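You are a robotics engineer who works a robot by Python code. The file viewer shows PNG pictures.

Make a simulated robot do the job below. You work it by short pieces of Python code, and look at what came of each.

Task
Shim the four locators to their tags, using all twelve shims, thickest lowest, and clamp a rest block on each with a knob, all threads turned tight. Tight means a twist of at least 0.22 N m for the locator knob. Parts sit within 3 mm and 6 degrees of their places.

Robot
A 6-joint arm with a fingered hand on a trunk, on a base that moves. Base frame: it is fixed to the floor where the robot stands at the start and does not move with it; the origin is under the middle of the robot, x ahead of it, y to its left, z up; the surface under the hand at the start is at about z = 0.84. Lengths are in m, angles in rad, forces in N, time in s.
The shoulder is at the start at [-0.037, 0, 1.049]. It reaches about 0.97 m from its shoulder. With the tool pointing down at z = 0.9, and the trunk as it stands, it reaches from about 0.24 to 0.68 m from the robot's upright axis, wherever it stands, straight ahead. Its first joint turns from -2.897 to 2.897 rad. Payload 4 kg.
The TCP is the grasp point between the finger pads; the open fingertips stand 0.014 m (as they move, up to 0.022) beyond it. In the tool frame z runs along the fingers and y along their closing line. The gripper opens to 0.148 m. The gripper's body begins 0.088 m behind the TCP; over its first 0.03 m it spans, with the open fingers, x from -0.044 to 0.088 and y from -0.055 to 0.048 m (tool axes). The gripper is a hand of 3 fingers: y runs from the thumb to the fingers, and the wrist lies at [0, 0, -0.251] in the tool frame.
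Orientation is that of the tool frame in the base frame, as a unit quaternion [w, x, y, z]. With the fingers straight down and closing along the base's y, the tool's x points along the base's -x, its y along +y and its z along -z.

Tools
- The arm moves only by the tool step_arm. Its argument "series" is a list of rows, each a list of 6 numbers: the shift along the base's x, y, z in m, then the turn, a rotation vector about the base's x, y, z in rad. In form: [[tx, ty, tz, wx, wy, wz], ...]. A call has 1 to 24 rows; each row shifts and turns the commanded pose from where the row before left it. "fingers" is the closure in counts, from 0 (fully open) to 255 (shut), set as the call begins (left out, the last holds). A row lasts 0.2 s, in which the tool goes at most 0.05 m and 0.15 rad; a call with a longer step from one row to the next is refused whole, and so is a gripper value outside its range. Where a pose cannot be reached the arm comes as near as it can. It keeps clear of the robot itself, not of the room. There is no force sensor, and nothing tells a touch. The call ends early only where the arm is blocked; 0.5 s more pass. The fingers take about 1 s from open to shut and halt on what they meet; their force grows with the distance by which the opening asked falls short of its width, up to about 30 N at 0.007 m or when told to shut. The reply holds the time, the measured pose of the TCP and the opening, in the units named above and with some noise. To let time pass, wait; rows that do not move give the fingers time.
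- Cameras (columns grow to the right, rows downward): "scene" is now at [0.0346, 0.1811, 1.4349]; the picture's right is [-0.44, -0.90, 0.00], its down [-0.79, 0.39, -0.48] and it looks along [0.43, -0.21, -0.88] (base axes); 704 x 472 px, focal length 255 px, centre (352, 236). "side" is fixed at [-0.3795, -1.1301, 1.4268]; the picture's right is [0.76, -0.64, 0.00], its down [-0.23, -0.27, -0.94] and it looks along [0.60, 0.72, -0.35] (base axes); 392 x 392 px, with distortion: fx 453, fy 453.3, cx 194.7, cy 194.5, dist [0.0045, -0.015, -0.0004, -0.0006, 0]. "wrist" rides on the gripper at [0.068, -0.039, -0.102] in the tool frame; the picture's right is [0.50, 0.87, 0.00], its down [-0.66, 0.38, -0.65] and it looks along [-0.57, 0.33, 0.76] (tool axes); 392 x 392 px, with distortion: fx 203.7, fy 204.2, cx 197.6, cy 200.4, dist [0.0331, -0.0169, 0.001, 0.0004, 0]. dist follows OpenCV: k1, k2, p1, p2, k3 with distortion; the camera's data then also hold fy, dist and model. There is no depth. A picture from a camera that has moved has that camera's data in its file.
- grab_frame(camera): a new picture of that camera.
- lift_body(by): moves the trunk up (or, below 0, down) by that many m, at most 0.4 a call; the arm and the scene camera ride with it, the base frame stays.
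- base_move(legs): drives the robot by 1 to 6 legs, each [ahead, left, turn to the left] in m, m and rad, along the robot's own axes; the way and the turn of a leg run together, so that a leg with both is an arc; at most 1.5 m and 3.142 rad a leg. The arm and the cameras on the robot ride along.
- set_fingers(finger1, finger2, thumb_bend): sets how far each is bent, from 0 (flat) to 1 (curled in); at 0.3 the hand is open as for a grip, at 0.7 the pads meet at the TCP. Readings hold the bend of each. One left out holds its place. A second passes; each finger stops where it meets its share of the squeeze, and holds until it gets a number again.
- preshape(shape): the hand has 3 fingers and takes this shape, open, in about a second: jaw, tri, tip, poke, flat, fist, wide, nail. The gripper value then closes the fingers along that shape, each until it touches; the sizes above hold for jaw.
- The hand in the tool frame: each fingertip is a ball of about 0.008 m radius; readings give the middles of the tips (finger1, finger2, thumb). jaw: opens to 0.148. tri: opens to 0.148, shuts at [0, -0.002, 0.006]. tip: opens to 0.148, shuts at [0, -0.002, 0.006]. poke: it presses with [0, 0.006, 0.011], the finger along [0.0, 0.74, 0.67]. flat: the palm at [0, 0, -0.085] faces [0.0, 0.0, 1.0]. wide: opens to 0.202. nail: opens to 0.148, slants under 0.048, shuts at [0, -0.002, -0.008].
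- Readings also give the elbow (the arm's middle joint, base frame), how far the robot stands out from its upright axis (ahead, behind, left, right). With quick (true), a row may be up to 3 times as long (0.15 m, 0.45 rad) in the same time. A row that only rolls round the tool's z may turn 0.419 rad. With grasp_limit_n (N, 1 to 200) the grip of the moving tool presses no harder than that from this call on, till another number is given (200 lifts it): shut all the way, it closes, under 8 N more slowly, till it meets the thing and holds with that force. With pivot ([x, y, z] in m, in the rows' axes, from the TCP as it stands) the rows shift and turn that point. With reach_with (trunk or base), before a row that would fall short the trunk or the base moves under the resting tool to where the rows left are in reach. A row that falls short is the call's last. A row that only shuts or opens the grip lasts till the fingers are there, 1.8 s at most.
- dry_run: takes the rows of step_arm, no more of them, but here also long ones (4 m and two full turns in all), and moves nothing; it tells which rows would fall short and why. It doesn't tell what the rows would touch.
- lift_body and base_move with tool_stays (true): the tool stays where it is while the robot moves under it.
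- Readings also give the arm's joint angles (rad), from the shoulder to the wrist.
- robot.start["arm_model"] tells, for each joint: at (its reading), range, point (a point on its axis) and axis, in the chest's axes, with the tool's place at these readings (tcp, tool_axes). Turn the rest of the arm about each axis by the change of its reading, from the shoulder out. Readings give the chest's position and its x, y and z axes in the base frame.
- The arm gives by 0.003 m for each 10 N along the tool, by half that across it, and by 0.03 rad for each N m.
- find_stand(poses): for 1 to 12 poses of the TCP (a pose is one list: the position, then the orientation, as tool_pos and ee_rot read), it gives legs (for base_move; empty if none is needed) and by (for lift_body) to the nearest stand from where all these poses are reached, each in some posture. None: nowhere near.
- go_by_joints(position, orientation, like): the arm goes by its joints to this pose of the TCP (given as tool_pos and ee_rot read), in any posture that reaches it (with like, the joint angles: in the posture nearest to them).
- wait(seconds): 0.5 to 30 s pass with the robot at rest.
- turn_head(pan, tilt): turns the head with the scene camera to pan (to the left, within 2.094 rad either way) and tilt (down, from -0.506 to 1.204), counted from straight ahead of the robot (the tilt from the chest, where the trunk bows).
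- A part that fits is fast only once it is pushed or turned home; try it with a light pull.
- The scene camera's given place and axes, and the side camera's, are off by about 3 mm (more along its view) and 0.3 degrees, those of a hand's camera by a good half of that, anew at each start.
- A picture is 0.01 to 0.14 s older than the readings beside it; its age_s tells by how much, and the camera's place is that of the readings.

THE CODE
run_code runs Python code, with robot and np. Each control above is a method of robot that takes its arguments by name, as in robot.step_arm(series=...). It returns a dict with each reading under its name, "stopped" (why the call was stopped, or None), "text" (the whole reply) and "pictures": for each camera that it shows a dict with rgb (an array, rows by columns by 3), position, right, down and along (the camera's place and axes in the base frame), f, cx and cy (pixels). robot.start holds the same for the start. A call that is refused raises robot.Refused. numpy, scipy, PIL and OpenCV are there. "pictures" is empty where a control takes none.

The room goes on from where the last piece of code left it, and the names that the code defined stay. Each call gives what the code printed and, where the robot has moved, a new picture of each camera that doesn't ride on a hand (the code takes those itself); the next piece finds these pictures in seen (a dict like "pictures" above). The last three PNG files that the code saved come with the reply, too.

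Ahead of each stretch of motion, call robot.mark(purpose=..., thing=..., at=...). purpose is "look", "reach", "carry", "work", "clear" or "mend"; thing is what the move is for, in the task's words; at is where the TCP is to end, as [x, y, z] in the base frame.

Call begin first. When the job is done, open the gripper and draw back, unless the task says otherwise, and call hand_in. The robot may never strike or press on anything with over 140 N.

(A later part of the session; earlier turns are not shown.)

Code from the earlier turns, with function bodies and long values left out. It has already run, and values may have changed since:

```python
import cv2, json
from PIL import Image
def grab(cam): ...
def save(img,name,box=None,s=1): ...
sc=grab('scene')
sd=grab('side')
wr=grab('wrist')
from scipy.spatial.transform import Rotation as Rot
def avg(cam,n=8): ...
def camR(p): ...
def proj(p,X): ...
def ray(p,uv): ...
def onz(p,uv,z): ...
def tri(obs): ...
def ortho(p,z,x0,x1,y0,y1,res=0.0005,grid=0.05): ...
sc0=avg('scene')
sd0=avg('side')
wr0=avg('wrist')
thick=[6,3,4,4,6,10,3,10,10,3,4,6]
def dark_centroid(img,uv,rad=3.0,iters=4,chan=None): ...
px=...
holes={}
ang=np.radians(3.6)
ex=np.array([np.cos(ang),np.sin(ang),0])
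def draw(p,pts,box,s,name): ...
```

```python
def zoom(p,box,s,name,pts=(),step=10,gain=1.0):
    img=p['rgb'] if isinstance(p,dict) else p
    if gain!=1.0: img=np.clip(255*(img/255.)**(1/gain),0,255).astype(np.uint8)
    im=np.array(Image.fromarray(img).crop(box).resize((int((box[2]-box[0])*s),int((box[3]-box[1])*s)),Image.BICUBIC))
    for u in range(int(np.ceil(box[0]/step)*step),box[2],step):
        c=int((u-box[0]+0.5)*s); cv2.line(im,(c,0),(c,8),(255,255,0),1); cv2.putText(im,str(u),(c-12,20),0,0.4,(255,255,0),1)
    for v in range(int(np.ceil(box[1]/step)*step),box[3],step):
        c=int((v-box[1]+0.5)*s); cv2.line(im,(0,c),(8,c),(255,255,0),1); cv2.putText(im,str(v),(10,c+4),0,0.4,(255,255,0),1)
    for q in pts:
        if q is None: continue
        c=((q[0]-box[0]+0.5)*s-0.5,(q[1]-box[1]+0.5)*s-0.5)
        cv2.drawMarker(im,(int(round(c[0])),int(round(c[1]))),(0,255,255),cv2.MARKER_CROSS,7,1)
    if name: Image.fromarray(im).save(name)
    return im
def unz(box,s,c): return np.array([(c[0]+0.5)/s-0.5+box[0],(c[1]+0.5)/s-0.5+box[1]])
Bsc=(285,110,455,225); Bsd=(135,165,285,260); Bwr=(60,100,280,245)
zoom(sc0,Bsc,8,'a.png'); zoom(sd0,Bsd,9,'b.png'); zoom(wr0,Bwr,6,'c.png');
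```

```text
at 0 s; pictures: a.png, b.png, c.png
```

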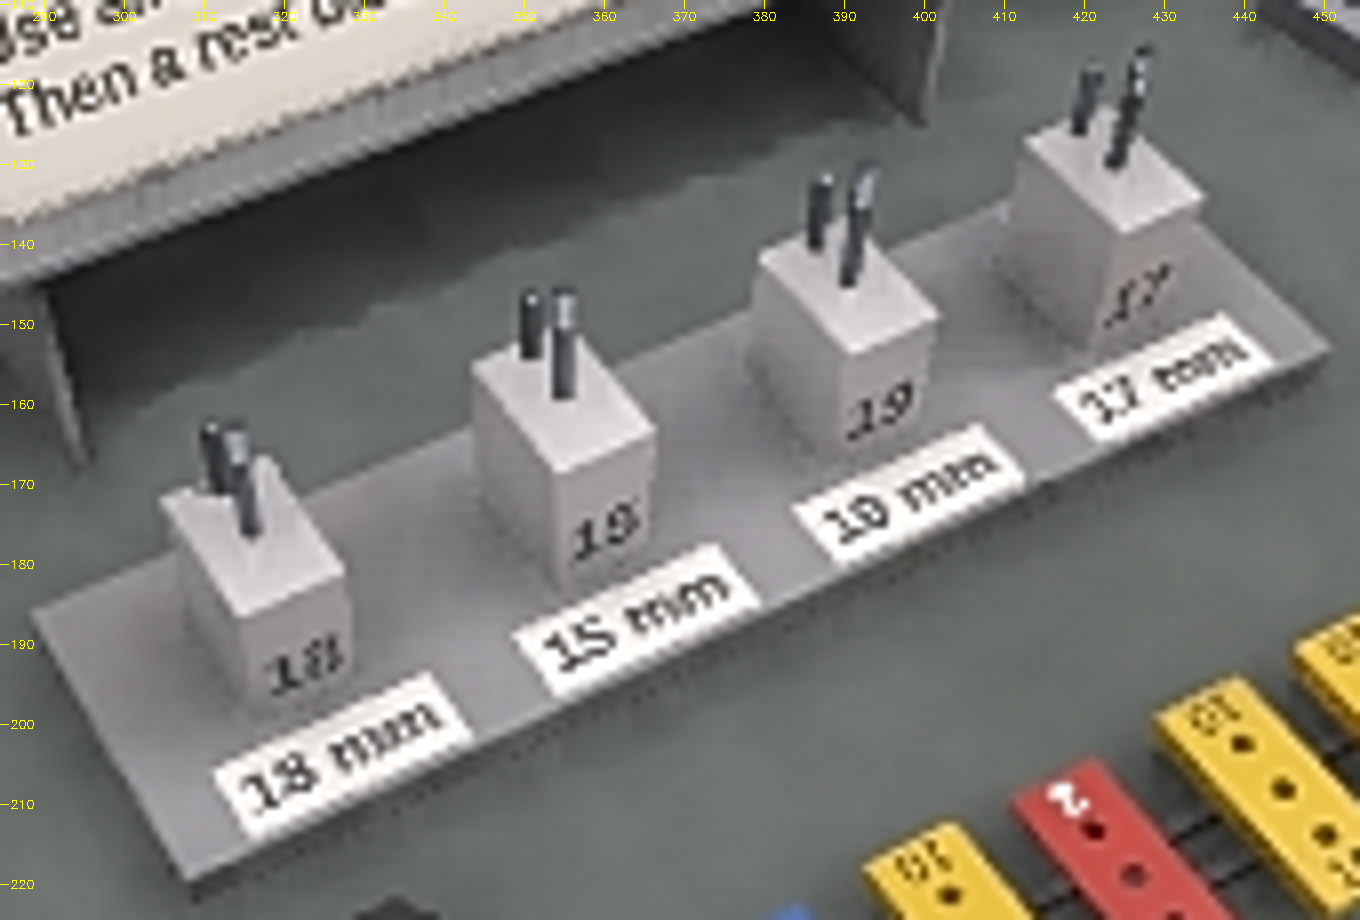

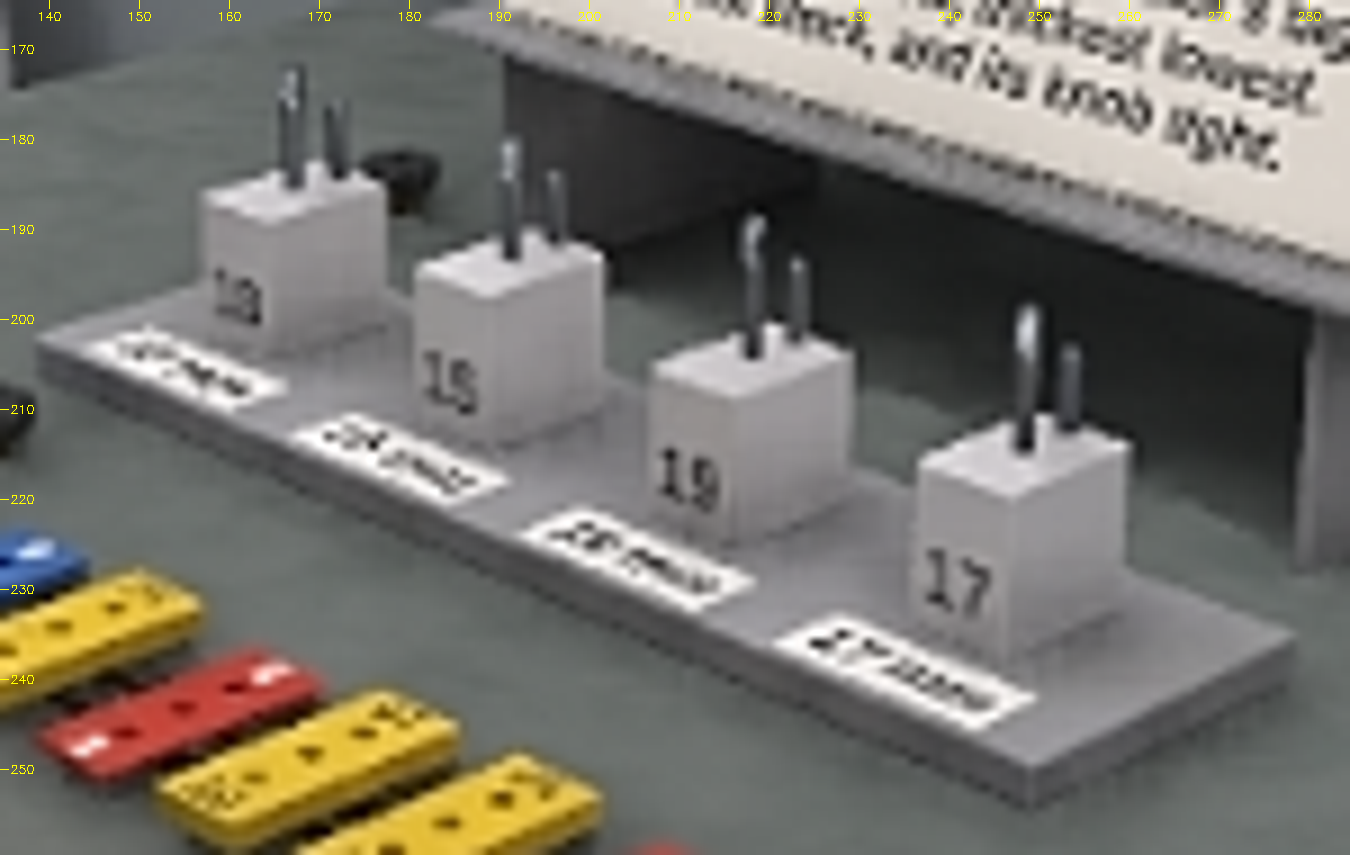

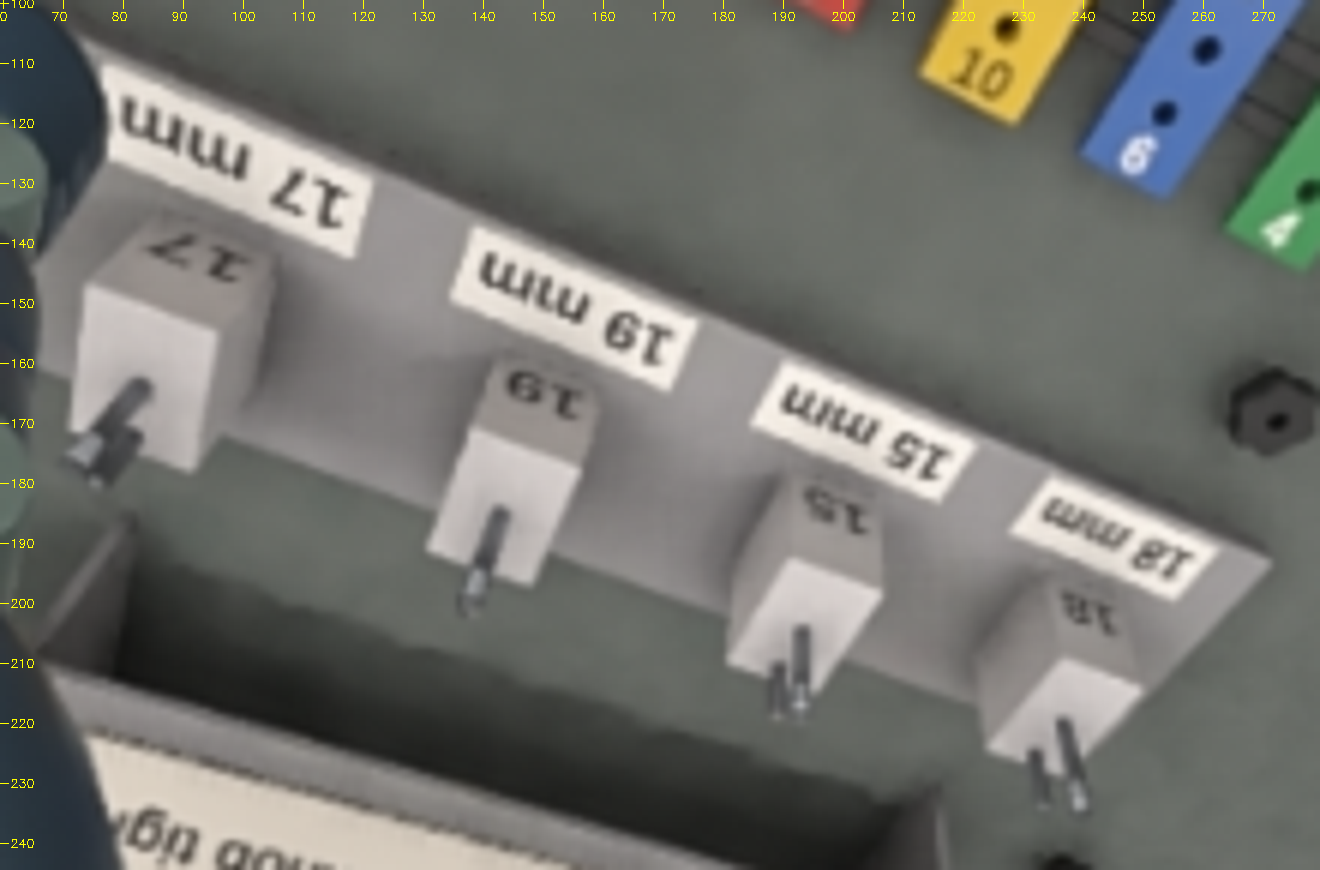

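```python
from scipy.optimize import least_squares
A_sc={(0,'FL'):(159,499),(0,'FR'):(266,453),(0,'NR'):(346,572),(0,'NL'):(240,617),(1,'FL'):(472,367),(1,'NR'):(657,428),(1,'NL'):(560,474),(2,'FL'):(757,257),(2,'NR'):(940,314),(2,'NL'):(851,355),(3,'FL'):(1023,142),(3,'NR'):(1207,195),(3,'NL'):(1124,233),
 (0,'T'):(236,430),(1,'T'):(565,294),(2,'T'):(866,170),(3,'T'):(1143,52),('p','FL'):(30,614),('p','NL'):(189,880),('p','NR'):(1331,346)}
A_sd={(0,'NL'):(201,197),(0,'NR'):(268,221),(0,'FR'):(386,183),(1,'NL'):(414,268),(1,'NR'):(487,297),(1,'FR'):(604,252),(2,'NL'):(651,366),(2,'NR'):(734,397),(2,'FR'):(853,350),(3,'NL'):(916,460),(3,'NR'):(1012,497),(3,'FR'):(1132,446),
 (0,'T'):(292,68),(1,'T'):(511,143),(2,'T'):(754,217),(3,'T'):(1028,307),(0,'P'):(336,101),(1,'P'):(555,172),(2,'P'):(799,258),(3,'P'):(1072,344),('p','NL'):(36,340),('p','NR'):(1030,768),('p','FR'):(1297,636)}
A_wr={(3,'NR'):(86,284),(3,'NL'):(218,330),(3,'FL'):(193,473),(3,'FR'):(69,428),(2,'NR'):(469,427),(2,'NL'):(582,468),(2,'FL'):(533,586),(2,'FR'):(426,549),(1,'NR'):(791,558),(1,'NL'):(883,592),(1,'FR'):(726,662),(0,'NR'):(1066,657),(0,'NL'):(1143,688),(0,'FR'):(986,748),('p','NL'):(1272,564)}
obs0=[]
for nm,A,B,s in (('sc',A_sc,Bsc,8),('sd',A_sd,Bsd,9),('wr',A_wr,Bwr,6)):
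    for k,c in A.items(): obs0.append((nm,k,unz(B,s,c),0.35))
for (i,j),h in holes.items():
    obs0.append(('sc',('s',i,j),h['sc'],0.15))
    if 'wr' in h: obs0.append(('wr',('s',i,j),h['wr'],0.15))
    if i>=8: obs0.append(('sd',('s',i,j),h['sd'],0.25))
def adj(p,d):
    q=dict(p); R=Rot.from_rotvec(d[3:6]).as_matrix()
    q['position']=p['position']+d[:3]
    for k in ('right','down','along'): q[k]=R@p[k]
    return q
names=['sx','sy','sz','sa','sp','hp','lx','ly','la','lp','lw','ll','z0','z1','z2','z3','t0','t1','t2','t3','pin','pz','px0','px1','py0','py1']
x0=dict(sx=0.282,sy=-0.137,sz=0.845,sa=0.063,sp=0.062,hp=0.022,lx=0.52,ly=-0.125,la=0.063,lp=0.12,lw=0.04,ll=0.06,z0=.91,z1=.91,z2=.91,z3=.91,t0=.05,t1=.05,t2=.05,t3=.05,pin=0.035,pz=0.855,px0=-0.08,px1=0.05,py0=-0.25,py1=0.25)
def model(m,k):
    if k[0]=='s':
        e=np.array([np.cos(m['sa']),np.sin(m['sa']),0]); f=np.array([-e[1],e[0],0])
        return np.array([m['sx'],m['sy'],m['sz']+thick[k[1]]*.001])+f*(5.5-k[1])*m['sp']+e*k[2]*m['hp']
    e=np.array([np.cos(m['la']),np.sin(m['la']),0]); f=np.array([-e[1],e[0],0])
    if k[0]=='p':
        return np.array([m['lx'],m['ly'],m['pz']])+e*(m['px0'] if k[1][0]=='N' else m['px1'])+f*(m['py1'] if k[1][1]=='L' else m['py0'])
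    C=np.array([m['lx'],m['ly'],m['z%d'%k[0]]])+f*(1.5-k[0])*m['lp']
    if k[1]=='C': return C
    if k[1]=='T': return C+[0,0,m['t%d'%k[0]]]
    if k[1]=='P': return C+e*m['hp']+[0,0,m['pin']]
    return C+e*m['ll']/2*(1 if k[1][0]=='F' else -1)+f*m['lw']/2*(1 if k[1][1]=='L' else -1)
cams0={'sc':sc0,'sd':sd0,'wr':wr0}
def res(x,fix=False):
    m=dict(zip(names,x)); d=x[len(names):].reshape(3,6)
    cs={n:adj(cams0[n],d[i]) for i,n in enumerate(cams0)}
    r=[(proj(cs[n],model(m,k))-uv)/s for n,k,uv,s in obs0]
    sg=np.array([[.003]*3+[.005]*3,[.003]*3+[.005]*3,[.002]*3+[.004]*3])
    r=np.concatenate(r+[(d/sg).ravel()])
    if fix: r=np.r_[r,(m['sp']-0.062)/1e-5]
    return r
for fix in (False,True):
    S=least_squares(res,np.r_[[x0[n] for n in names],np.zeros(18)],args=(fix,),x_scale=0.001)
    cov=np.linalg.inv(S.jac.T@S.jac)
    print(S.cost,len(S.fun)); print({n:(round(v,4),round(np.sqrt(cov[i,i]),4)) for i,(n,v) in enumerate(zip(names,S.x))}); print(S.x[len(names):].reshape(3,6).round(4))
    if not fix: M0=dict(zip(names,S.x)); D0=S.x[len(names):].reshape(3,6)
```

```text
40.276712425916756 266
{'sx': (np.float64(0.2816), np.float64(0.002)), 'sy': (np.float64(-0.1376), np.float64(0.0017)), 'sz': (np.float64(0.8447), np.float64(0.0021)), 'sa': (np.float64(0.0639), np.float64(0.0021)), 'sp': (np.float64(0.0623), np.float64(0.0002)), 'hp': (np.float64(0.0222), np.float64(0.0001)), 'lx': (np.float64(0.5117), np.float64(0.0023)), 'ly': (np.float64(-0.1231), np.float64(0.0019)), 'la': (np.float64(0.0645), np.float64(0.0025)), 'lp': (np.float64(0.1204), np.float64(0.0004)), 'lw': (np.float64(0.0394), np.float64(0.0003)), 'll': (np.float64(0.0596), np.float64(0.0004)), 'z0': (np.float64(0.9136), np.float64(0.0023)), 'z1': (np.float64(0.9162), np.float64(0.0022)), 'z2':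 (np.float64(0.9124), np.float64(0.0022)), 'z3': (np.float64(0.9143), np.float64(0.0022)), 't0': (np.float64(0.0481), np.float64(0.001)), 't1': (np.float64(0.0453), np.float64(0.0009)), 't2': (np.float64(0.0503), np.float64(0.0009)), 't3': (np.float64(0.049), np.float64(0.0009)), 'pin': (np.float64(0.0305), np.float64(0.0007)), 'pz': (np.float64(0.853), np.float64(0.0023)), 'px0': (np.float64(-0.074), np.float64(0.0007)), 'px1': (np.float64(0.0597), np.float64(0.0013)), 'py0': (np.float64(-0.2494), np.float64(0.0011)), 'py1': (np.float64(0.2499), np.float64(0.001))}
[[-0.0013 -0.0019 -0.0009 -0.0001 -0.0066 -0.0005]
 [-0.0006 -0.0006 -0.0012  0.0033 -0.0015 -0.0023]
 [ 0.0008  0.0011  0.0009 -0.0021  0.005   0.0005]]
41.250832990809805 267
{'sx': (np.float64(0.2808), np.float64(0.0019)), 'sy': (np.float64(-0.1383), np.float64(0.0016)), 'sz': (np.float64(0.8466), np.float64(0.0016)), 'sa': (np.float64(0.0639), np.float64(0.0021)), 'sp': (np.float64(0.062), np.float64(0.0)), 'hp': (np.float64(0.0221), np.float64(0.0001)), 'lx': (np.float64(0.51), np.float64(0.0019)), 'ly': (np.float64(-0.1238), np.float64(0.0018)), 'la': (np.float64(0.0648), np.float64(0.0025)), 'lp': (np.float64(0.1199), np.float64(0.0001)), 'lw': (np.float64(0.0392), np.float64(0.0003)), 'll': (np.float64(0.0594), np.float64(0.0004)), 'z0': (np.float64(0.9154), np.float64(0.0019)), 'z1': (np.float64(0.918), np.float64(0.0019)), 'z2': (np.float64(0.9141), np.float64(0.0018)), 'z3': (np.float64(0.916), np.float64(0.0018)), 't0': (np.float64(0.0479), np.float64(0.0009)), 't1': (np.float64(0.0451), np.float64(0.0009)), 't2': (np.float64(0.0501), np.float64(0.0009)), 't3': (np.float64(0.0489), np.float64(0.0009)), 'pin': (np.float64(0.0304), np.float64(0.0007)), 'pz': (np.float64(0.855), np.float64(0.0019)),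 'px0': (np.float64(-0.0736), np.float64(0.0007)), 'px1': (np.float64(0.0596), np.float64(0.0013)), 'py0': (np.float64(-0.2484), np.float64(0.0008)), 'py1': (np.float64(0.2489), np.float64(0.0006))}
[[-0.0012 -0.0039 -0.0015 -0.0001 -0.0069 -0.0004]
 [ 0.0007  0.0021 -0.0009  0.0032 -0.0015 -0.0022]
 [ 0.0002  0.0008  0.0011 -0.0023  0.0048  0.0005]]
at 0 s; pictures: none, as the robot has not moved
```

```python
sc0c=adj(sc0,D0[0]); sd0c=adj(sd0,D0[1]); wr0c=adj(wr0,D0[2])
zoom(sc0,(390,20,560,180),7,'a.png'); zoom(sd0,(255,190,365,320),8,'b.png'); zoom(sd0,(100,10,210,160),7,'c.png');
for k in range(4): print(model(M0,(k,'C')).round(4), model(M0,(k,'T')).round(4))
for i in range(12): print(i,thick[i],model(M0,('s',i,0)).round(4))
```

```text
[0.5001 0.0572 0.9136] [0.5001 0.0572 0.9617]
[ 0.5079 -0.063   0.9162] [ 0.5079 -0.063   0.9615]
[ 0.5156 -0.1832  0.9124] [ 0.5156 -0.1832  0.9627]
[ 0.5234 -0.3034  0.9143] [ 0.5234 -0.3034  0.9634]
0 6 [0.2598 0.2042 0.8507]
1 3 [0.2637 0.142  0.8477]
2 4 [0.2677 0.0799 0.8487]
3 4 [0.2717 0.0178 0.8487]
4 6 [ 0.2756 -0.0444  0.8507]
5 10 [ 0.2796 -0.1065  0.8547]
6 3 [ 0.2836 -0.1686  0.8477]
7 10 [ 0.2876 -0.2308  0.8547]
8 10 [ 0.2915 -0.2929  0.8547]
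9 3 [ 0.2955 -0.3551  0.8477]
10 4 [ 0.2995 -0.4172  0.8487]
11 6 [ 0.3035 -0.4793  0.8507]
at 0 s; pictures: a.png, b.png, c.png
```

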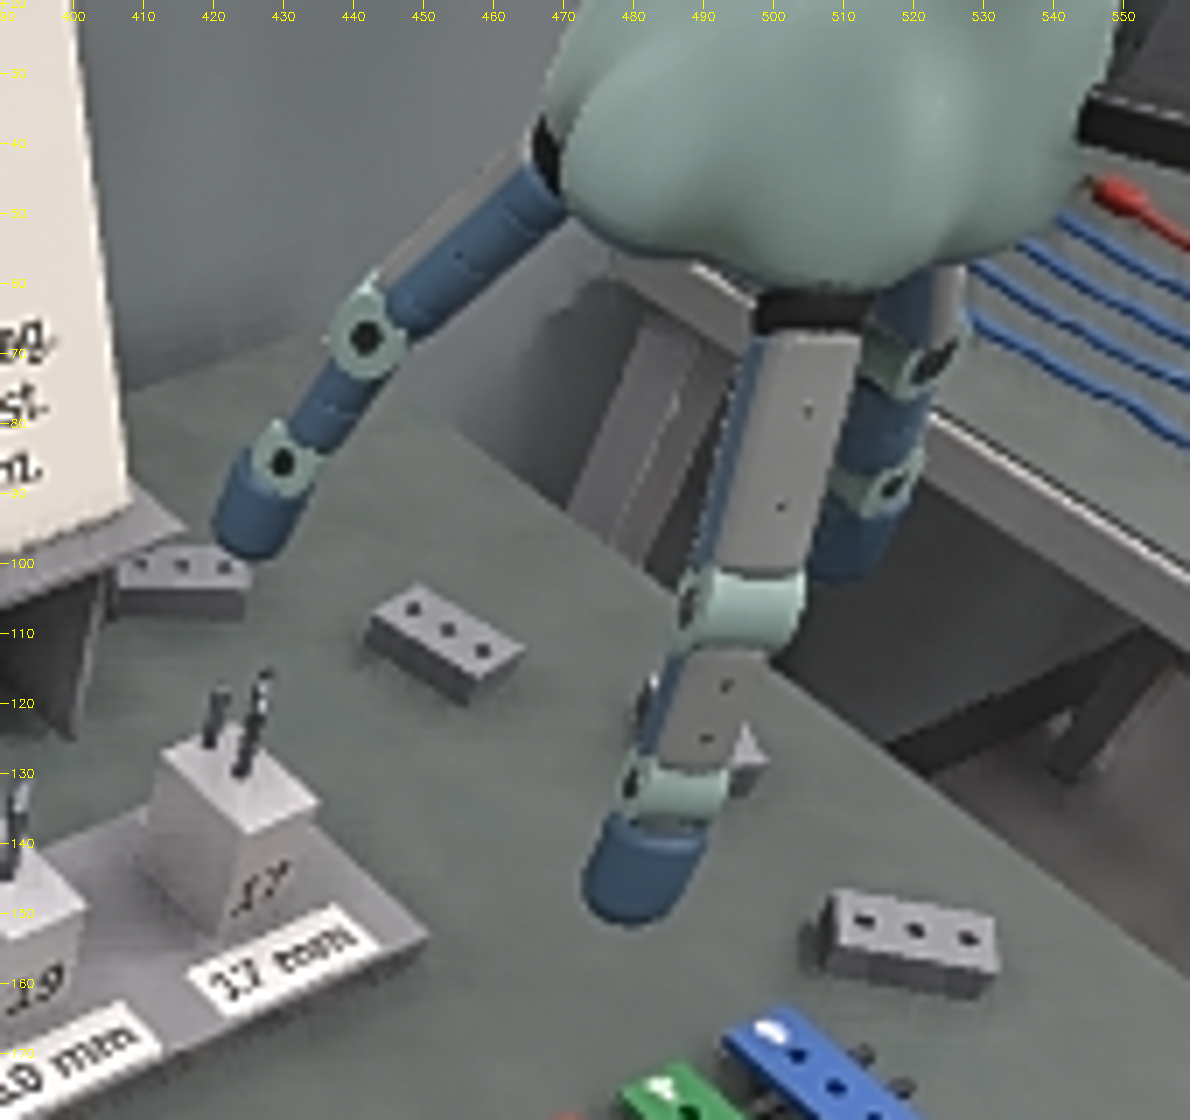

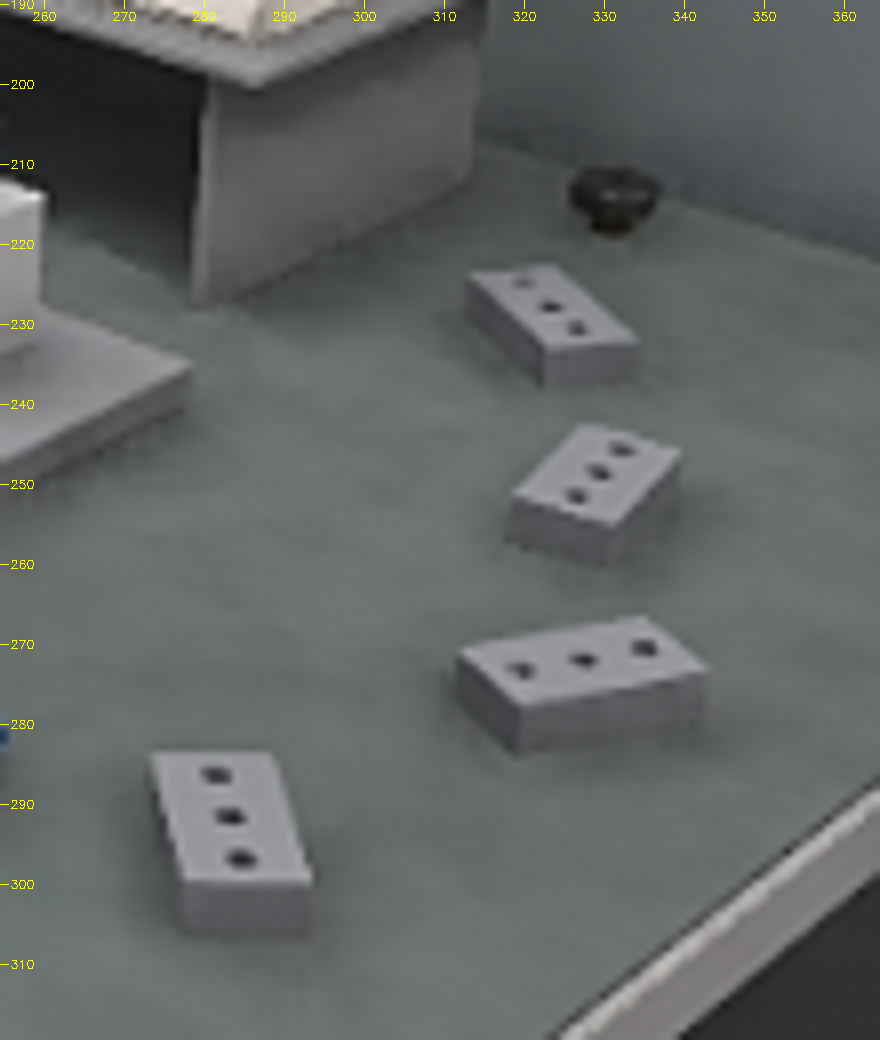

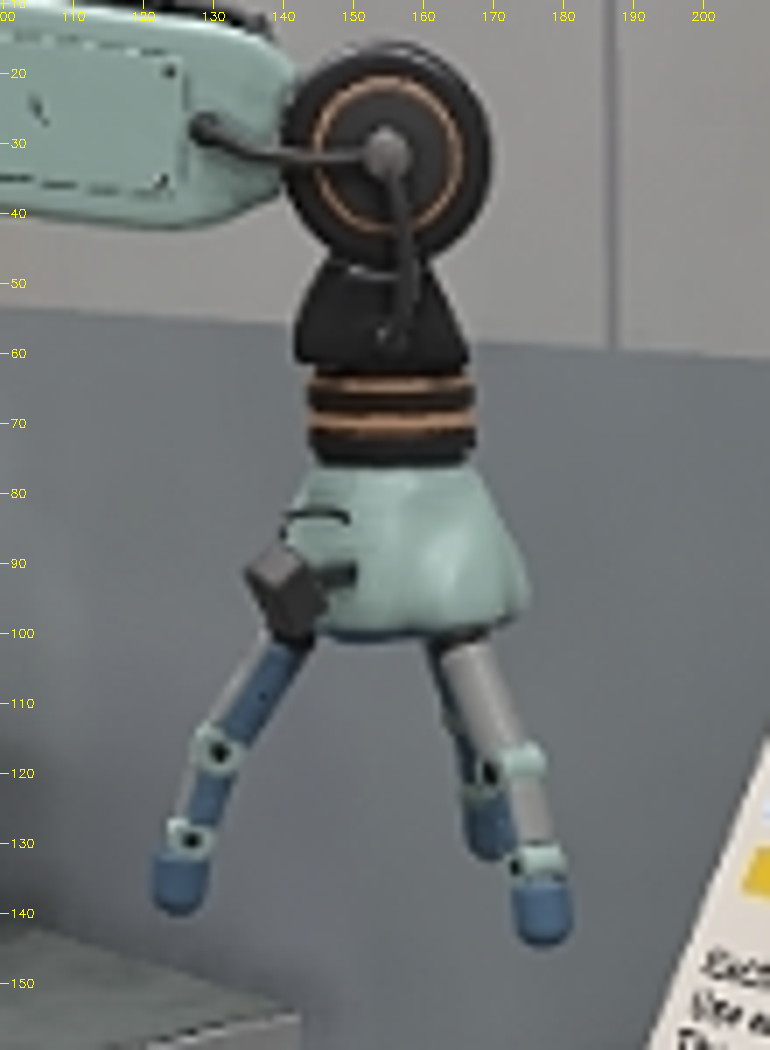

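```python
np.set_printoptions(precision=4,suppress=True,linewidth=160)
B1=(390,20,560,180); B2=(255,190,365,320)
bsc=[[(864,920),(915,929),(968,938)],None,[(414,608),(448,629),(483,650)],[(141,565),(181,566),(223,567)]]
bsd=[[(216,775),(230,817),(240,859)],[(521,670),(583,659),(644,648)],[(621,449),(599,472),(576,496)],[(524,283),(551,306),(576,328)]]
for a,b in zip(bsc,bsd):
    if a:
        for u,v in zip(a,b): print(tri([(sc0c,unz(B1,7,u)),(sd0c,unz(B2,8,v))]))
    print('  side', onz(sd0c,[unz(B2,8,v) for v in b],0.856))
print('block corners',onz(sd0c,[unz(B2,8,v) for v in [(148,752),(271,752),(313,881),(184,882)]],0.856))
print('block bottom', onz(sd0c,[unz(B2,8,v) for v in [(311,938),(184,939)]],0.838))
print('knob far',onz(sd0c,unz(B2,8,(615,180)),0.86),onz(sd0c,unz(B2,8,(612,228)),0.838))
print('shelf corner',tri([(sc0c,unz(B1,7,(186,526))),(sd0c,unz(B2,8,(255,72)))]))
print('leg foot',tri([(sc0c,unz(B1,7,(72,741))),(sd0c,unz(B2,8,(200,306)))]))
print('sign corner',tri([(sc0c,unz(B1,7,(128,499))),(sd0c,unz(B2,8,(250,38)))]))
print('table', onz(sc0c,[(231,377),(578,174),(167,162)],0.838))
def T_of(r): 
    q=r['ee_rot']; return np.array(r['tool_pos']),Rot.from_quat([q[1],q[2],q[3],q[0]]).as_matrix()
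p,R=T_of(robot.start)
def ballpts(cam,c,r=0.008):
    d=c-cam['position']; d/=np.linalg.norm(d); a=np.cross(d,[0,0,1.]); a/=np.linalg.norm(a); b=np.cross(d,a)
    return [proj(cam,c+r*(a*np.cos(t)+b*np.sin(t))) for t in np.linspace(0,2*np.pi,12,endpoint=False)]
tips=[p+R@np.array(t) for t in robot.start['fingertips']]
zoom(wr0c,(0,60,392,330),3.5,'a.png',sum([ballpts(wr0c,t) for t in tips],[]),step=20)
zoom(sc0c,(400,20,540,170),7,'b.png',sum([ballpts(sc0c,t) for t in tips],[]))
zoom(sc0c,(245,150,360,260),9,'c.png',gain=1.8);
```

```text
(array([ 0.372 , -0.5572,  0.8546]), [array([-0.01,  0.12]), array([ 0.1 , -0.11])])
(array([ 0.3577, -0.5742,  0.8544]), [array([-0.  ,  0.08]), array([ 0.08, -0.08])])
(array([ 0.3423, -0.5904,  0.8549]), [array([-0.01,  0.13]), array([ 0.12, -0.13])])
  side [[ 0.3697 -0.5587  0.856 ]
 [ 0.3551 -0.5759  0.856 ]
 [ 0.3403 -0.5916  0.856 ]]
  side [[ 0.4885 -0.5806  0.856 ]
 [ 0.5088 -0.5891  0.856 ]
 [ 0.5291 -0.5974  0.856 ]]
(array([ 0.6462, -0.5113,  0.8547]), [array([-0.02,  0.28]), array([ 0.18, -0.27])])
(array([ 0.6248, -0.5167,  0.8547]), [array([-0.01,  0.21]), array([ 0.14, -0.2 ])])
(array([ 0.6033, -0.5221,  0.8548]), [array([-0.01,  0.19]), array([ 0.13, -0.18])])
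  side [[ 0.642  -0.5133  0.856 ]
 [ 0.6212 -0.5185  0.856 ]
 [ 0.6001 -0.5238  0.856 ]]
(array([ 0.7396, -0.4052,  0.8546]), [array([-0.  ,  0.27]), array([ 0.15, -0.24])])
(array([ 0.7302, -0.424 ,  0.8542]), [array([-0.01,  0.25]), array([ 0.14, -0.22])])
(array([ 0.719 , -0.4427,  0.8548]), [array([-0.01,  0.21]), array([ 0.13, -0.2 ])])
  side [[ 0.7351 -0.4077  0.856 ]
 [ 0.7249 -0.4269  0.856 ]
 [ 0.7152 -0.4447  0.856 ]]
block corners [[ 0.3642 -0.5375  0.856 ]
 [ 0.392  -0.5611  0.856 ]
 [ 0.3472 -0.6118  0.856 ]
 [ 0.3194 -0.5889  0.856 ]]
block bottom [[ 0.347  -0.6129  0.838 ]
 [ 0.3196 -0.5902  0.838 ]]
knob far [ 0.8419 -0.3757  0.86  ] [ 0.8442 -0.3754  0.838 ]
shelf corner (array([ 0.6417, -0.345 ,  0.9478]), [array([-0.  ,  0.14]), array([ 0.07, -0.11])])
leg foot (array([ 0.6564, -0.3151,  0.8371]), [array([-0. , -0.1]), array([-0.06,  0.08])])
sign corner (array([ 0.6623, -0.3264,  0.9523]), [array([-0.01,  0.64]), array([ 0.3, -0.5])])
table [[ 0.1454  0.4018  0.838 ]
 [ 0.2176 -0.6861  0.838 ]
 [ 0.8363  0.4431  0.838 ]]
at 0 s; pictures: a.png, b.png, c.png
```

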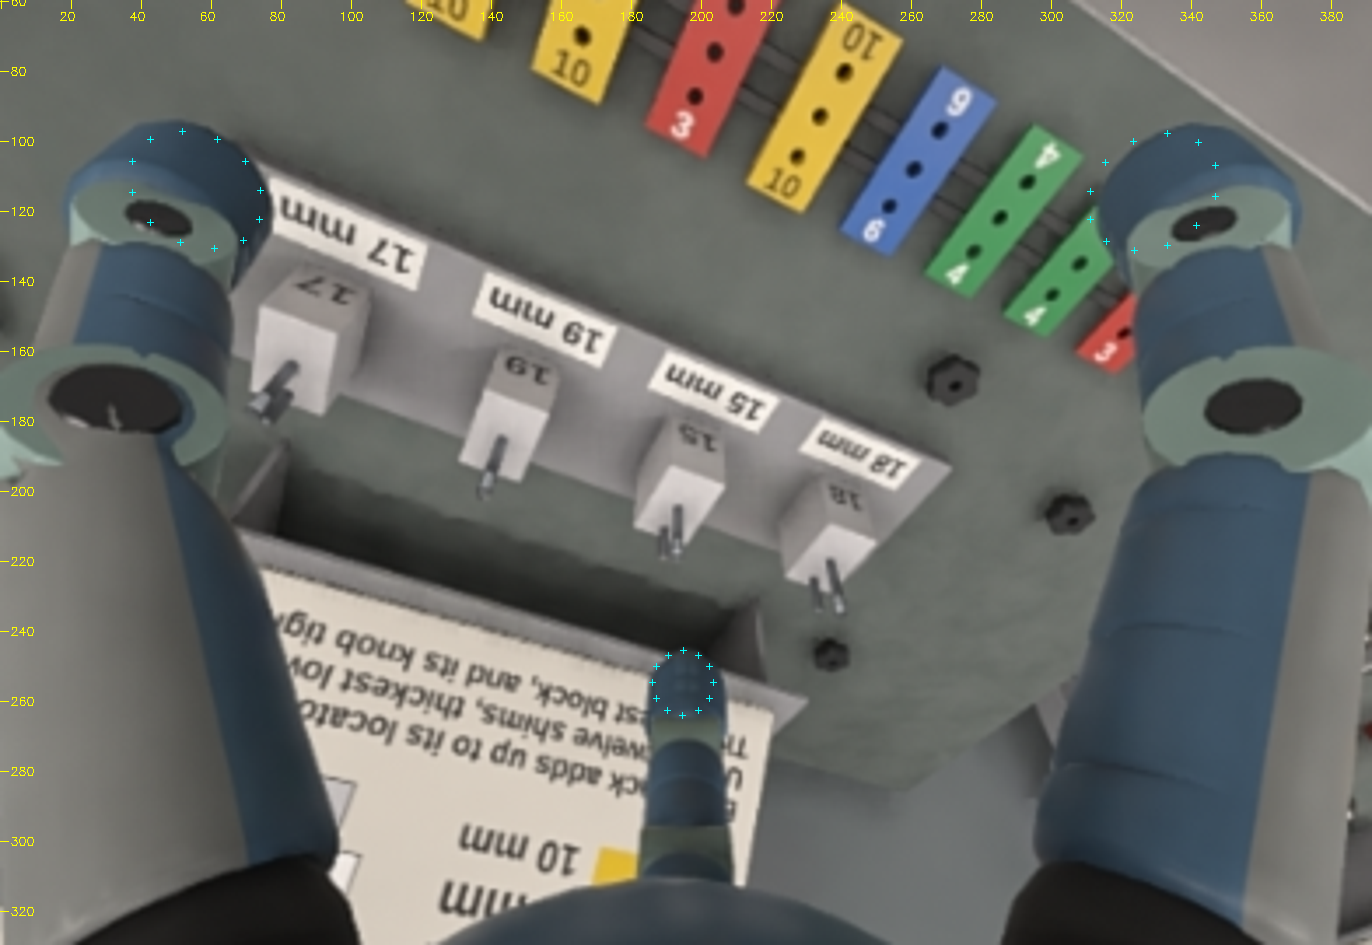

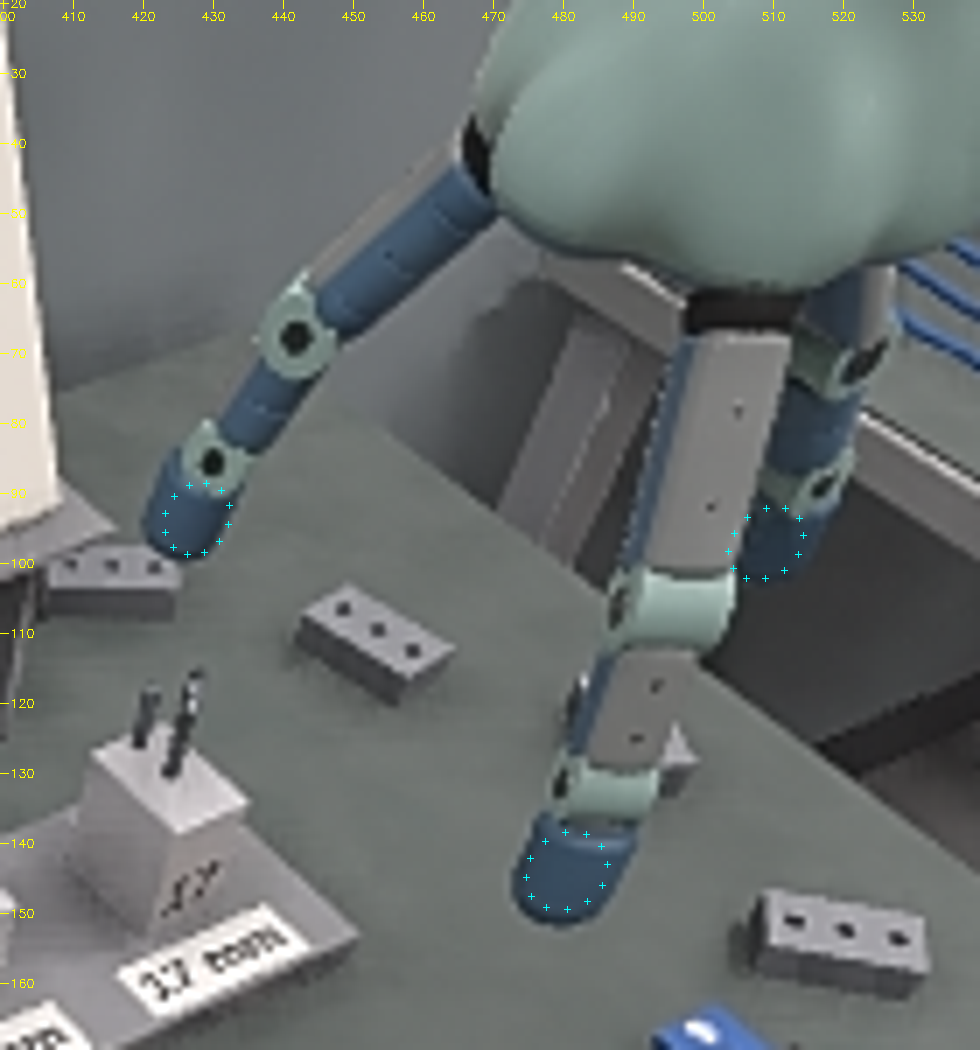

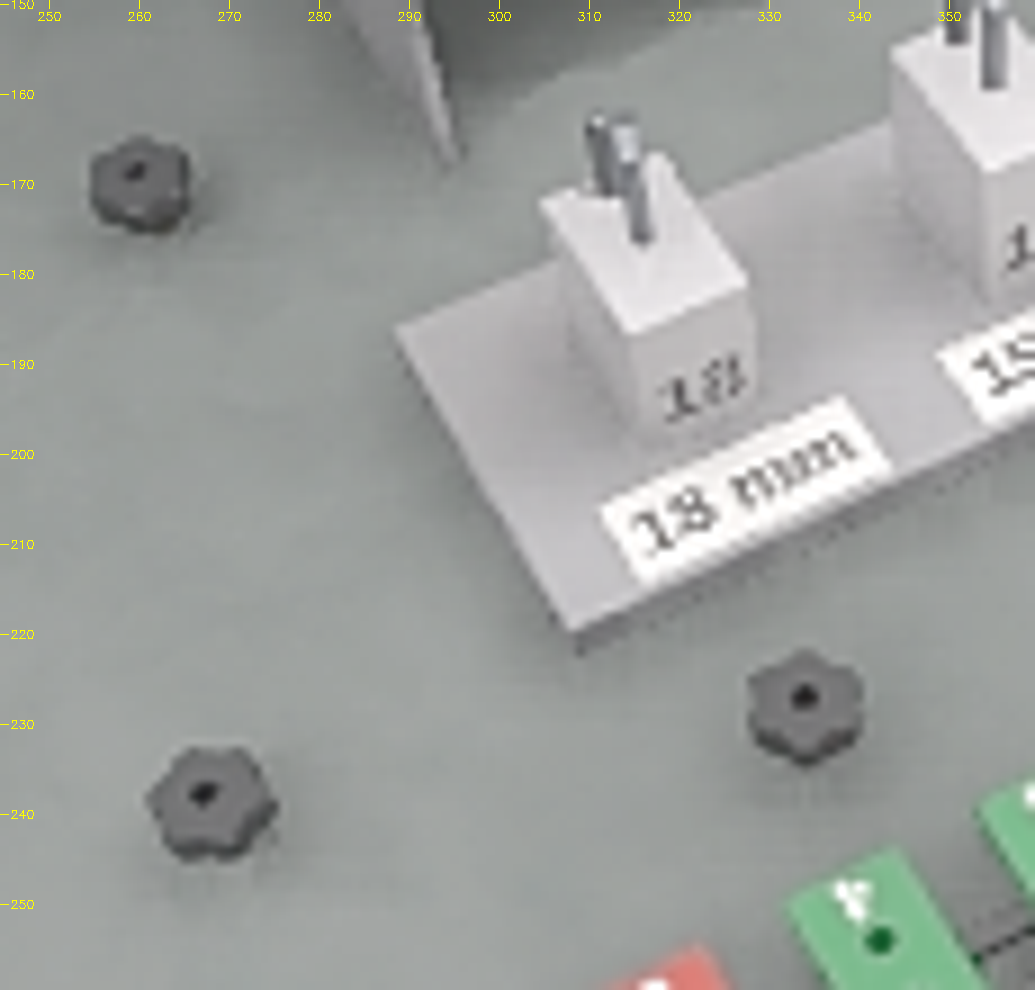

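```python
R0=np.diag([-1.,1,-1])
def Rz(a): return Rot.from_rotvec([0,0,a]).as_matrix()
def quat(R):
    q=Rot.from_matrix(R).as_quat(); return [q[3],q[0],q[1],q[2]]
def pose(p,yaw): return [float(v) for v in list(p)+quat(Rz(yaw)@R0)]
sh=[pose([*model(M0,('s',i,0))[:2],0.855],0.064) for i in (0,2,4,6,11)]
lo=[pose([*model(M0,(k,'C'))[:2],0.99],0.064) for k in (0,3)]
print(robot.find_stand(poses=sh+lo)['text'])
bl=[pose([0.358,-0.574,0.855],0.8),pose([0.511,-0.588,0.855],-0.4),pose([0.625,-0.517,0.855],0.25),pose([0.73,-0.424,0.855],1.07)]
kn=[pose([0.845,-0.375,0.86],0),pose([0.64,0.185,0.86],0),pose([0.41,0.235,0.86],0),pose([0.365,0.07,0.86],0)]
for b in bl+kn: print(b[:3],robot.find_stand(poses=[b])['text'])
print('all blocks',robot.find_stand(poses=bl+lo)['text'])
print('all blocks+knob',robot.find_stand(poses=bl+lo+kn[:1])['text'])
print('all blocks+knobs',robot.find_stand(poses=bl+lo+kn)['text'])
p,R=T_of(robot.start)
for i in (0,3,5,11):
    t=model(M0,('s',i,0)); print(i,robot.dry_run(series=[list(t+[0,0,0.005]-p)+[0,0,0.064]])['text'])
```

```text
legs: [[0.0, -0.075, 0.0]]
by: 0.1
[0.358, -0.574, 0.855] legs: [[0.075, -0.15, 0.0]]
by: 0.0
[0.511, -0.588, 0.855] legs: [[0.075, -0.3, 0.0]]
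by: 0.0
[0.625, -0.517, 0.855] legs: [[0.225, -0.225, 0.0]]
by: -0.1
[0.73, -0.424, 0.855] legs: [[0.225, -0.3, 0.0]]
by: -0.1
[0.845, -0.375, 0.86] legs: [[0.225, -0.3, 0.0]]
by: -0.1
[0.64, 0.185, 0.86] legs: [[0.15, 0.0, 0.0]]
by: -0.1
[0.41, 0.235, 0.86] legs: []
by: 0.0
[0.365, 0.07, 0.86] legs: []
by: 0.0
all blocks legs: [[0.225, -0.3, 0.0]]
by: -0.1
all blocks+knob legs: [[0.225, -0.3, 0.0]]
by: -0.1
all blocks+knobs legs: [[0.225, -0.3, 0.0], [0.0, 0.0, 0.262]]
by: -0.1
0 every row is in reach
fingertips at the last pose, as now bent (base frame): [[0.186, 0.242, 0.85], [0.328, 0.251, 0.85], [0.265, 0.123, 0.85]]
3 every row is in reach
fingertips at the last pose, as now bent (base frame): [[0.198, 0.055, 0.848], [0.34, 0.064, 0.848], [0.277, -0.063, 0.848]]
5 every row is in reach
fingertips at the last pose, as now bent (base frame): [[0.206, -0.069, 0.854], [0.347, -0.06, 0.854], [0.284, -0.187, 0.854]]
11 every row is in reach
fingertips at the last pose, as now bent (base frame): [[0.23, -0.442, 0.85], [0.371, -0.433, 0.85], [0.308, -0.56, 0.85]]
at 0 s; pictures: scene, side
```

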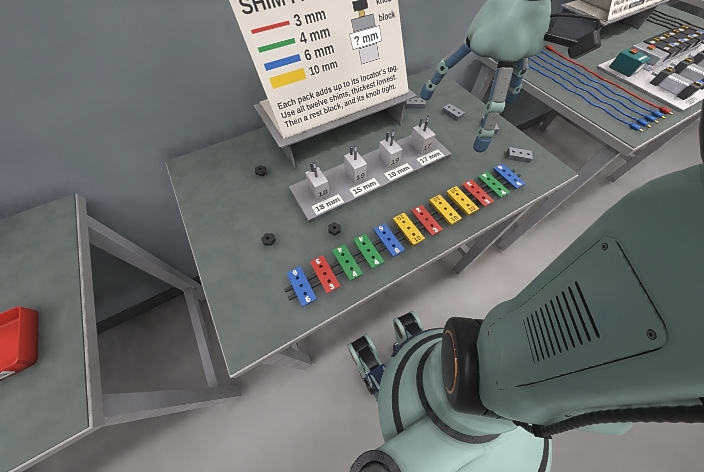

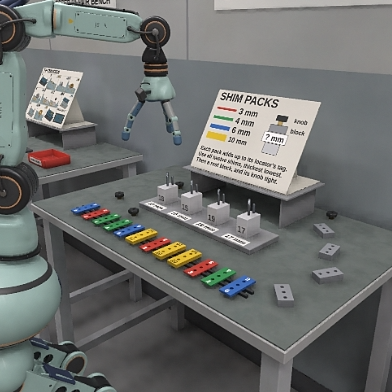

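```python
import pickle,time
last=robot.start
cmdP,cmdR=T_of(robot.start)
LOG=[]
def show(r):
    p,R=T_of(r); e=Rot.from_matrix(R@R0.T).as_rotvec()
    print('t',r['time_s'],'p',p,'rv',e,'w',r['gripper_width'],'stop',r['stopped'],'| err',(p-cmdP)*1000,'\n   tips',r['fingertips'],'q',r['joint angles'])
def rows_for(wps,v=0.2,w=0.6,ease=True):
    # wps: list of (pos,R[,speed]); smooth rows through the waypoints
    P=[cmdP]+[np.array(x[0],float) for x in wps]; Rs=[cmdR]+[x[1] for x in wps]
    ts=[0]
    for i,x in enumerate(wps):
        vv=x[2] if len(x)>2 else v
        a=Rot.from_matrix(Rs[i+1]@Rs[i].T).magnitude()
        ts.append(ts[-1]+max(np.linalg.norm(P[i+1]-P[i])/vv,a/w,1e-3))
    n=max(1,int(np.ceil(ts[-1]/0.2-1e-6)))
    tt=np.linspace(0,ts[-1],n+1)
    from scipy.spatial.transform import Slerp
    sl=Slerp(ts,Rot.from_matrix(Rs)); tt[-1]=ts[-1]
    PP=np.stack([np.interp(tt,ts,[q[j] for q in P]) for j in range(3)],1); RR=sl(tt)
    return [[float(z) for z in list(PP[i+1]-PP[i])+list((RR[i+1]*RR[i].inv()).as_rotvec())] for i in range(n)]
def run_rows(rows,quiet=False,**kw):
    global last,cmdP,cmdR
    for s in range(0,len(rows),24):
        part=rows[s:s+24]
        last=robot.step_arm(series=part,**kw)
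        for r in part:
            cmdP=cmdP+np.array(r[:3]); cmdR=Rot.from_rotvec(r[3:]).as_matrix()@cmdR
        LOG.append({k:v for k,v in last.items() if k!='pictures'})
        if last['stopped']:
            print('STOPPED',last['text']); break
    if not quiet: show(last)
    return last
def go(wps,v=0.2,w=0.6,pad=0,quiet=False,**kw):
    return run_rows(rows_for(wps,v,w)+[[0.]*6]*pad,quiet,**kw)
def RY(yaw): return Rz(yaw)@R0
VIEWS=[]
def wview(tag,n=4):
    rs=[robot.grab_frame(camera='wrist') for _ in range(n)]
    p=dict(rs[-1]['pictures']['wrist'])
    p['rgb']=np.clip(np.mean([r['pictures']['wrist']['rgb'].astype(float) for r in rs],0)+0.5,0,255).astype(np.uint8)
    p['reads']=[T_of(r) for r in rs] if 'tool_pos' in rs[0] else [T_of(last)]
    p['cams']=[(r['pictures']['wrist']['position'],camR(r['pictures']['wrist'])) for r in rs]
    p['tips']=np.array(rs[-1].get('fingertips',last['fingertips'])); p['tag']=tag; p['cmd']=(cmdP.copy(),cmdR.copy())
    VIEWS.append(p); return p
r=robot.grab_frame(camera='wrist'); print(r.keys())
YS=0.064
eS=np.array([np.cos(YS),np.sin(YS),0]); fS=np.array([-eS[1],eS[0],0])
c=model(M0,('s',5,0)); tgt=c+fS*0.0088; tgt[2]=0.925
robot.mark(purpose='reach',thing='10 mm shim',at=[float(tgt[0]),float(tgt[1]),0.862])
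go([(tgt+[0,0,0.06],RY(YS),0.22),(tgt,RY(YS),0.15)],fingers=141)
print(last['text'])
v1=wview('hover5')
print([ (a,Rot.from_matrix(b@R0.T).as_rotvec()) for a,b in v1['reads']]); print([a for a,b in v1['cams']])
zoom(v1,(0,0,392,392),3,'a.png',step=20);
```

```text
dict_keys(['stopped', 'text', 'taken', 'pictures'])
t 1.9 p [ 0.2788 -0.0972  0.9219] rv [0.    0.002 0.062] w 0.0658 stop None | err [-0.2559  0.532  -3.1   ] 
   tips [[0.034, 0.0203, 0.0053], [-0.0347, 0.0202, 0.0061], [0.0001, -0.0413, 0.0059]] q [0.321, -0.054, 0.0, 2.335, 0.087, 0.693, -2.016]
time_s: 1.9
tool_pos: [0.2788, -0.0972, 0.9219]
ee_rot: [-0.001, -0.031, 1.0, 0.0]
gripper_width: 0.0658
shape: jaw
bend: [0.53, 0.53, 0.52]
fingertips: [[0.034, 0.0203, 0.0053], [-0.0347, 0.0202, 0.0061], [0.0001, -0.0413, 0.0059]]
joint angles: [0.321, -0.054, 0.0, 2.335, 0.087, 0.693, -2.016]
elbow: [0.0454, -0.0044, 1.4127]
joints allow a turn about the tool's z of: [4.887, -0.873]
trunk travel left (down, up): [-0.2, 0.117]
robot x, y, heading: [-0.002, 0.0009, -0.003]
stands out: [0.346, 0.309, 0.351, 0.26]
chest position: [-0.0665, -0.0001, 1.0542]
chest axes: [[0.9839, 0.0, -0.1788], [0.0, 1.0, 0.0], [0.1788, 0.0, 0.9839]]
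head pan, tilt: [-0.459, 1.07]
[(array([ 0.2788, -0.0972,  0.9219]), array([0.   , 0.002, 0.062]))]
[array([ 0.2142, -0.138 ,  1.0258]), array([ 0.2142, -0.138 ,  1.0258]), array([ 0.2142, -0.138 ,  1.0258]), array([ 0.2142, -0.138 ,  1.0258])]
at 2 s; pictures: scene, side, a.png
```

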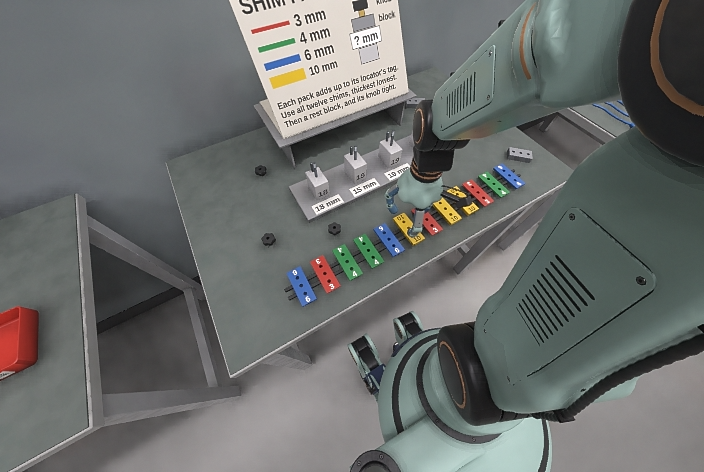

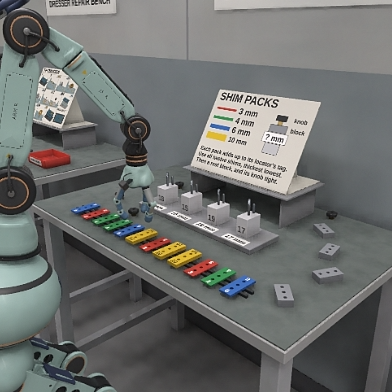

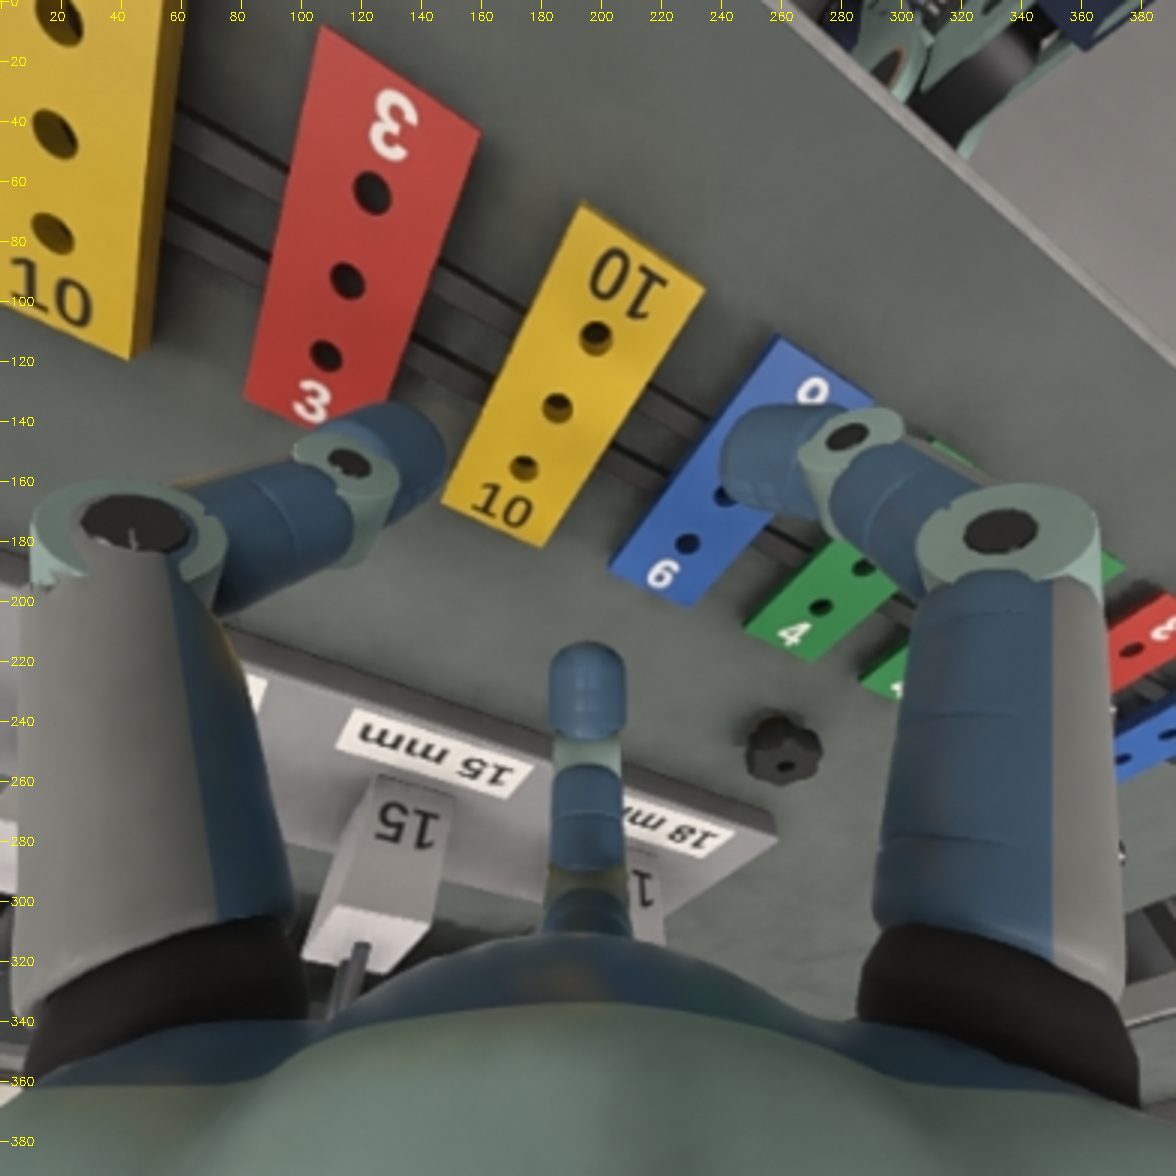

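```python
from scipy.ndimage import map_coordinates, gaussian_filter
def cam_from(p,he):
    # he: 6-vector hand-eye correction in the camera's own axes
    q=dict(p); Rc=camR(p)
    q['position']=p['position']+Rc.T@he[:3]
    Rn=Rot.from_rotvec(he[3:]).as_matrix().T@Rc
    q['right'],q['down'],q['along']=Rn
    return q
Rc0=camR(wr0); HE=np.r_[Rc0@D0[2][:3],Rc0@D0[2][3:]]
print(HE)
v1c=cam_from(v1,HE)
save(ortho(v1c,0.8447,0.22,0.36,-0.27,0.0,0.0002,0.01),'a.png')
v=dict(v1c); v['rgb']=np.clip(255*(v['rgb']/255.)**(1/1.8),0,255).astype(np.uint8)
zoom(v,(40,10,260,190),6,'b.png',[proj(v1c,model(M0,('s',i,j))) for i in (4,5,6,7) for j in (-1,0,1)]);
```

```text
[0.0005 0.0016 0.0001 0.0054 0.0008 0.0001]
at 2 s; pictures: a.png, b.png
```

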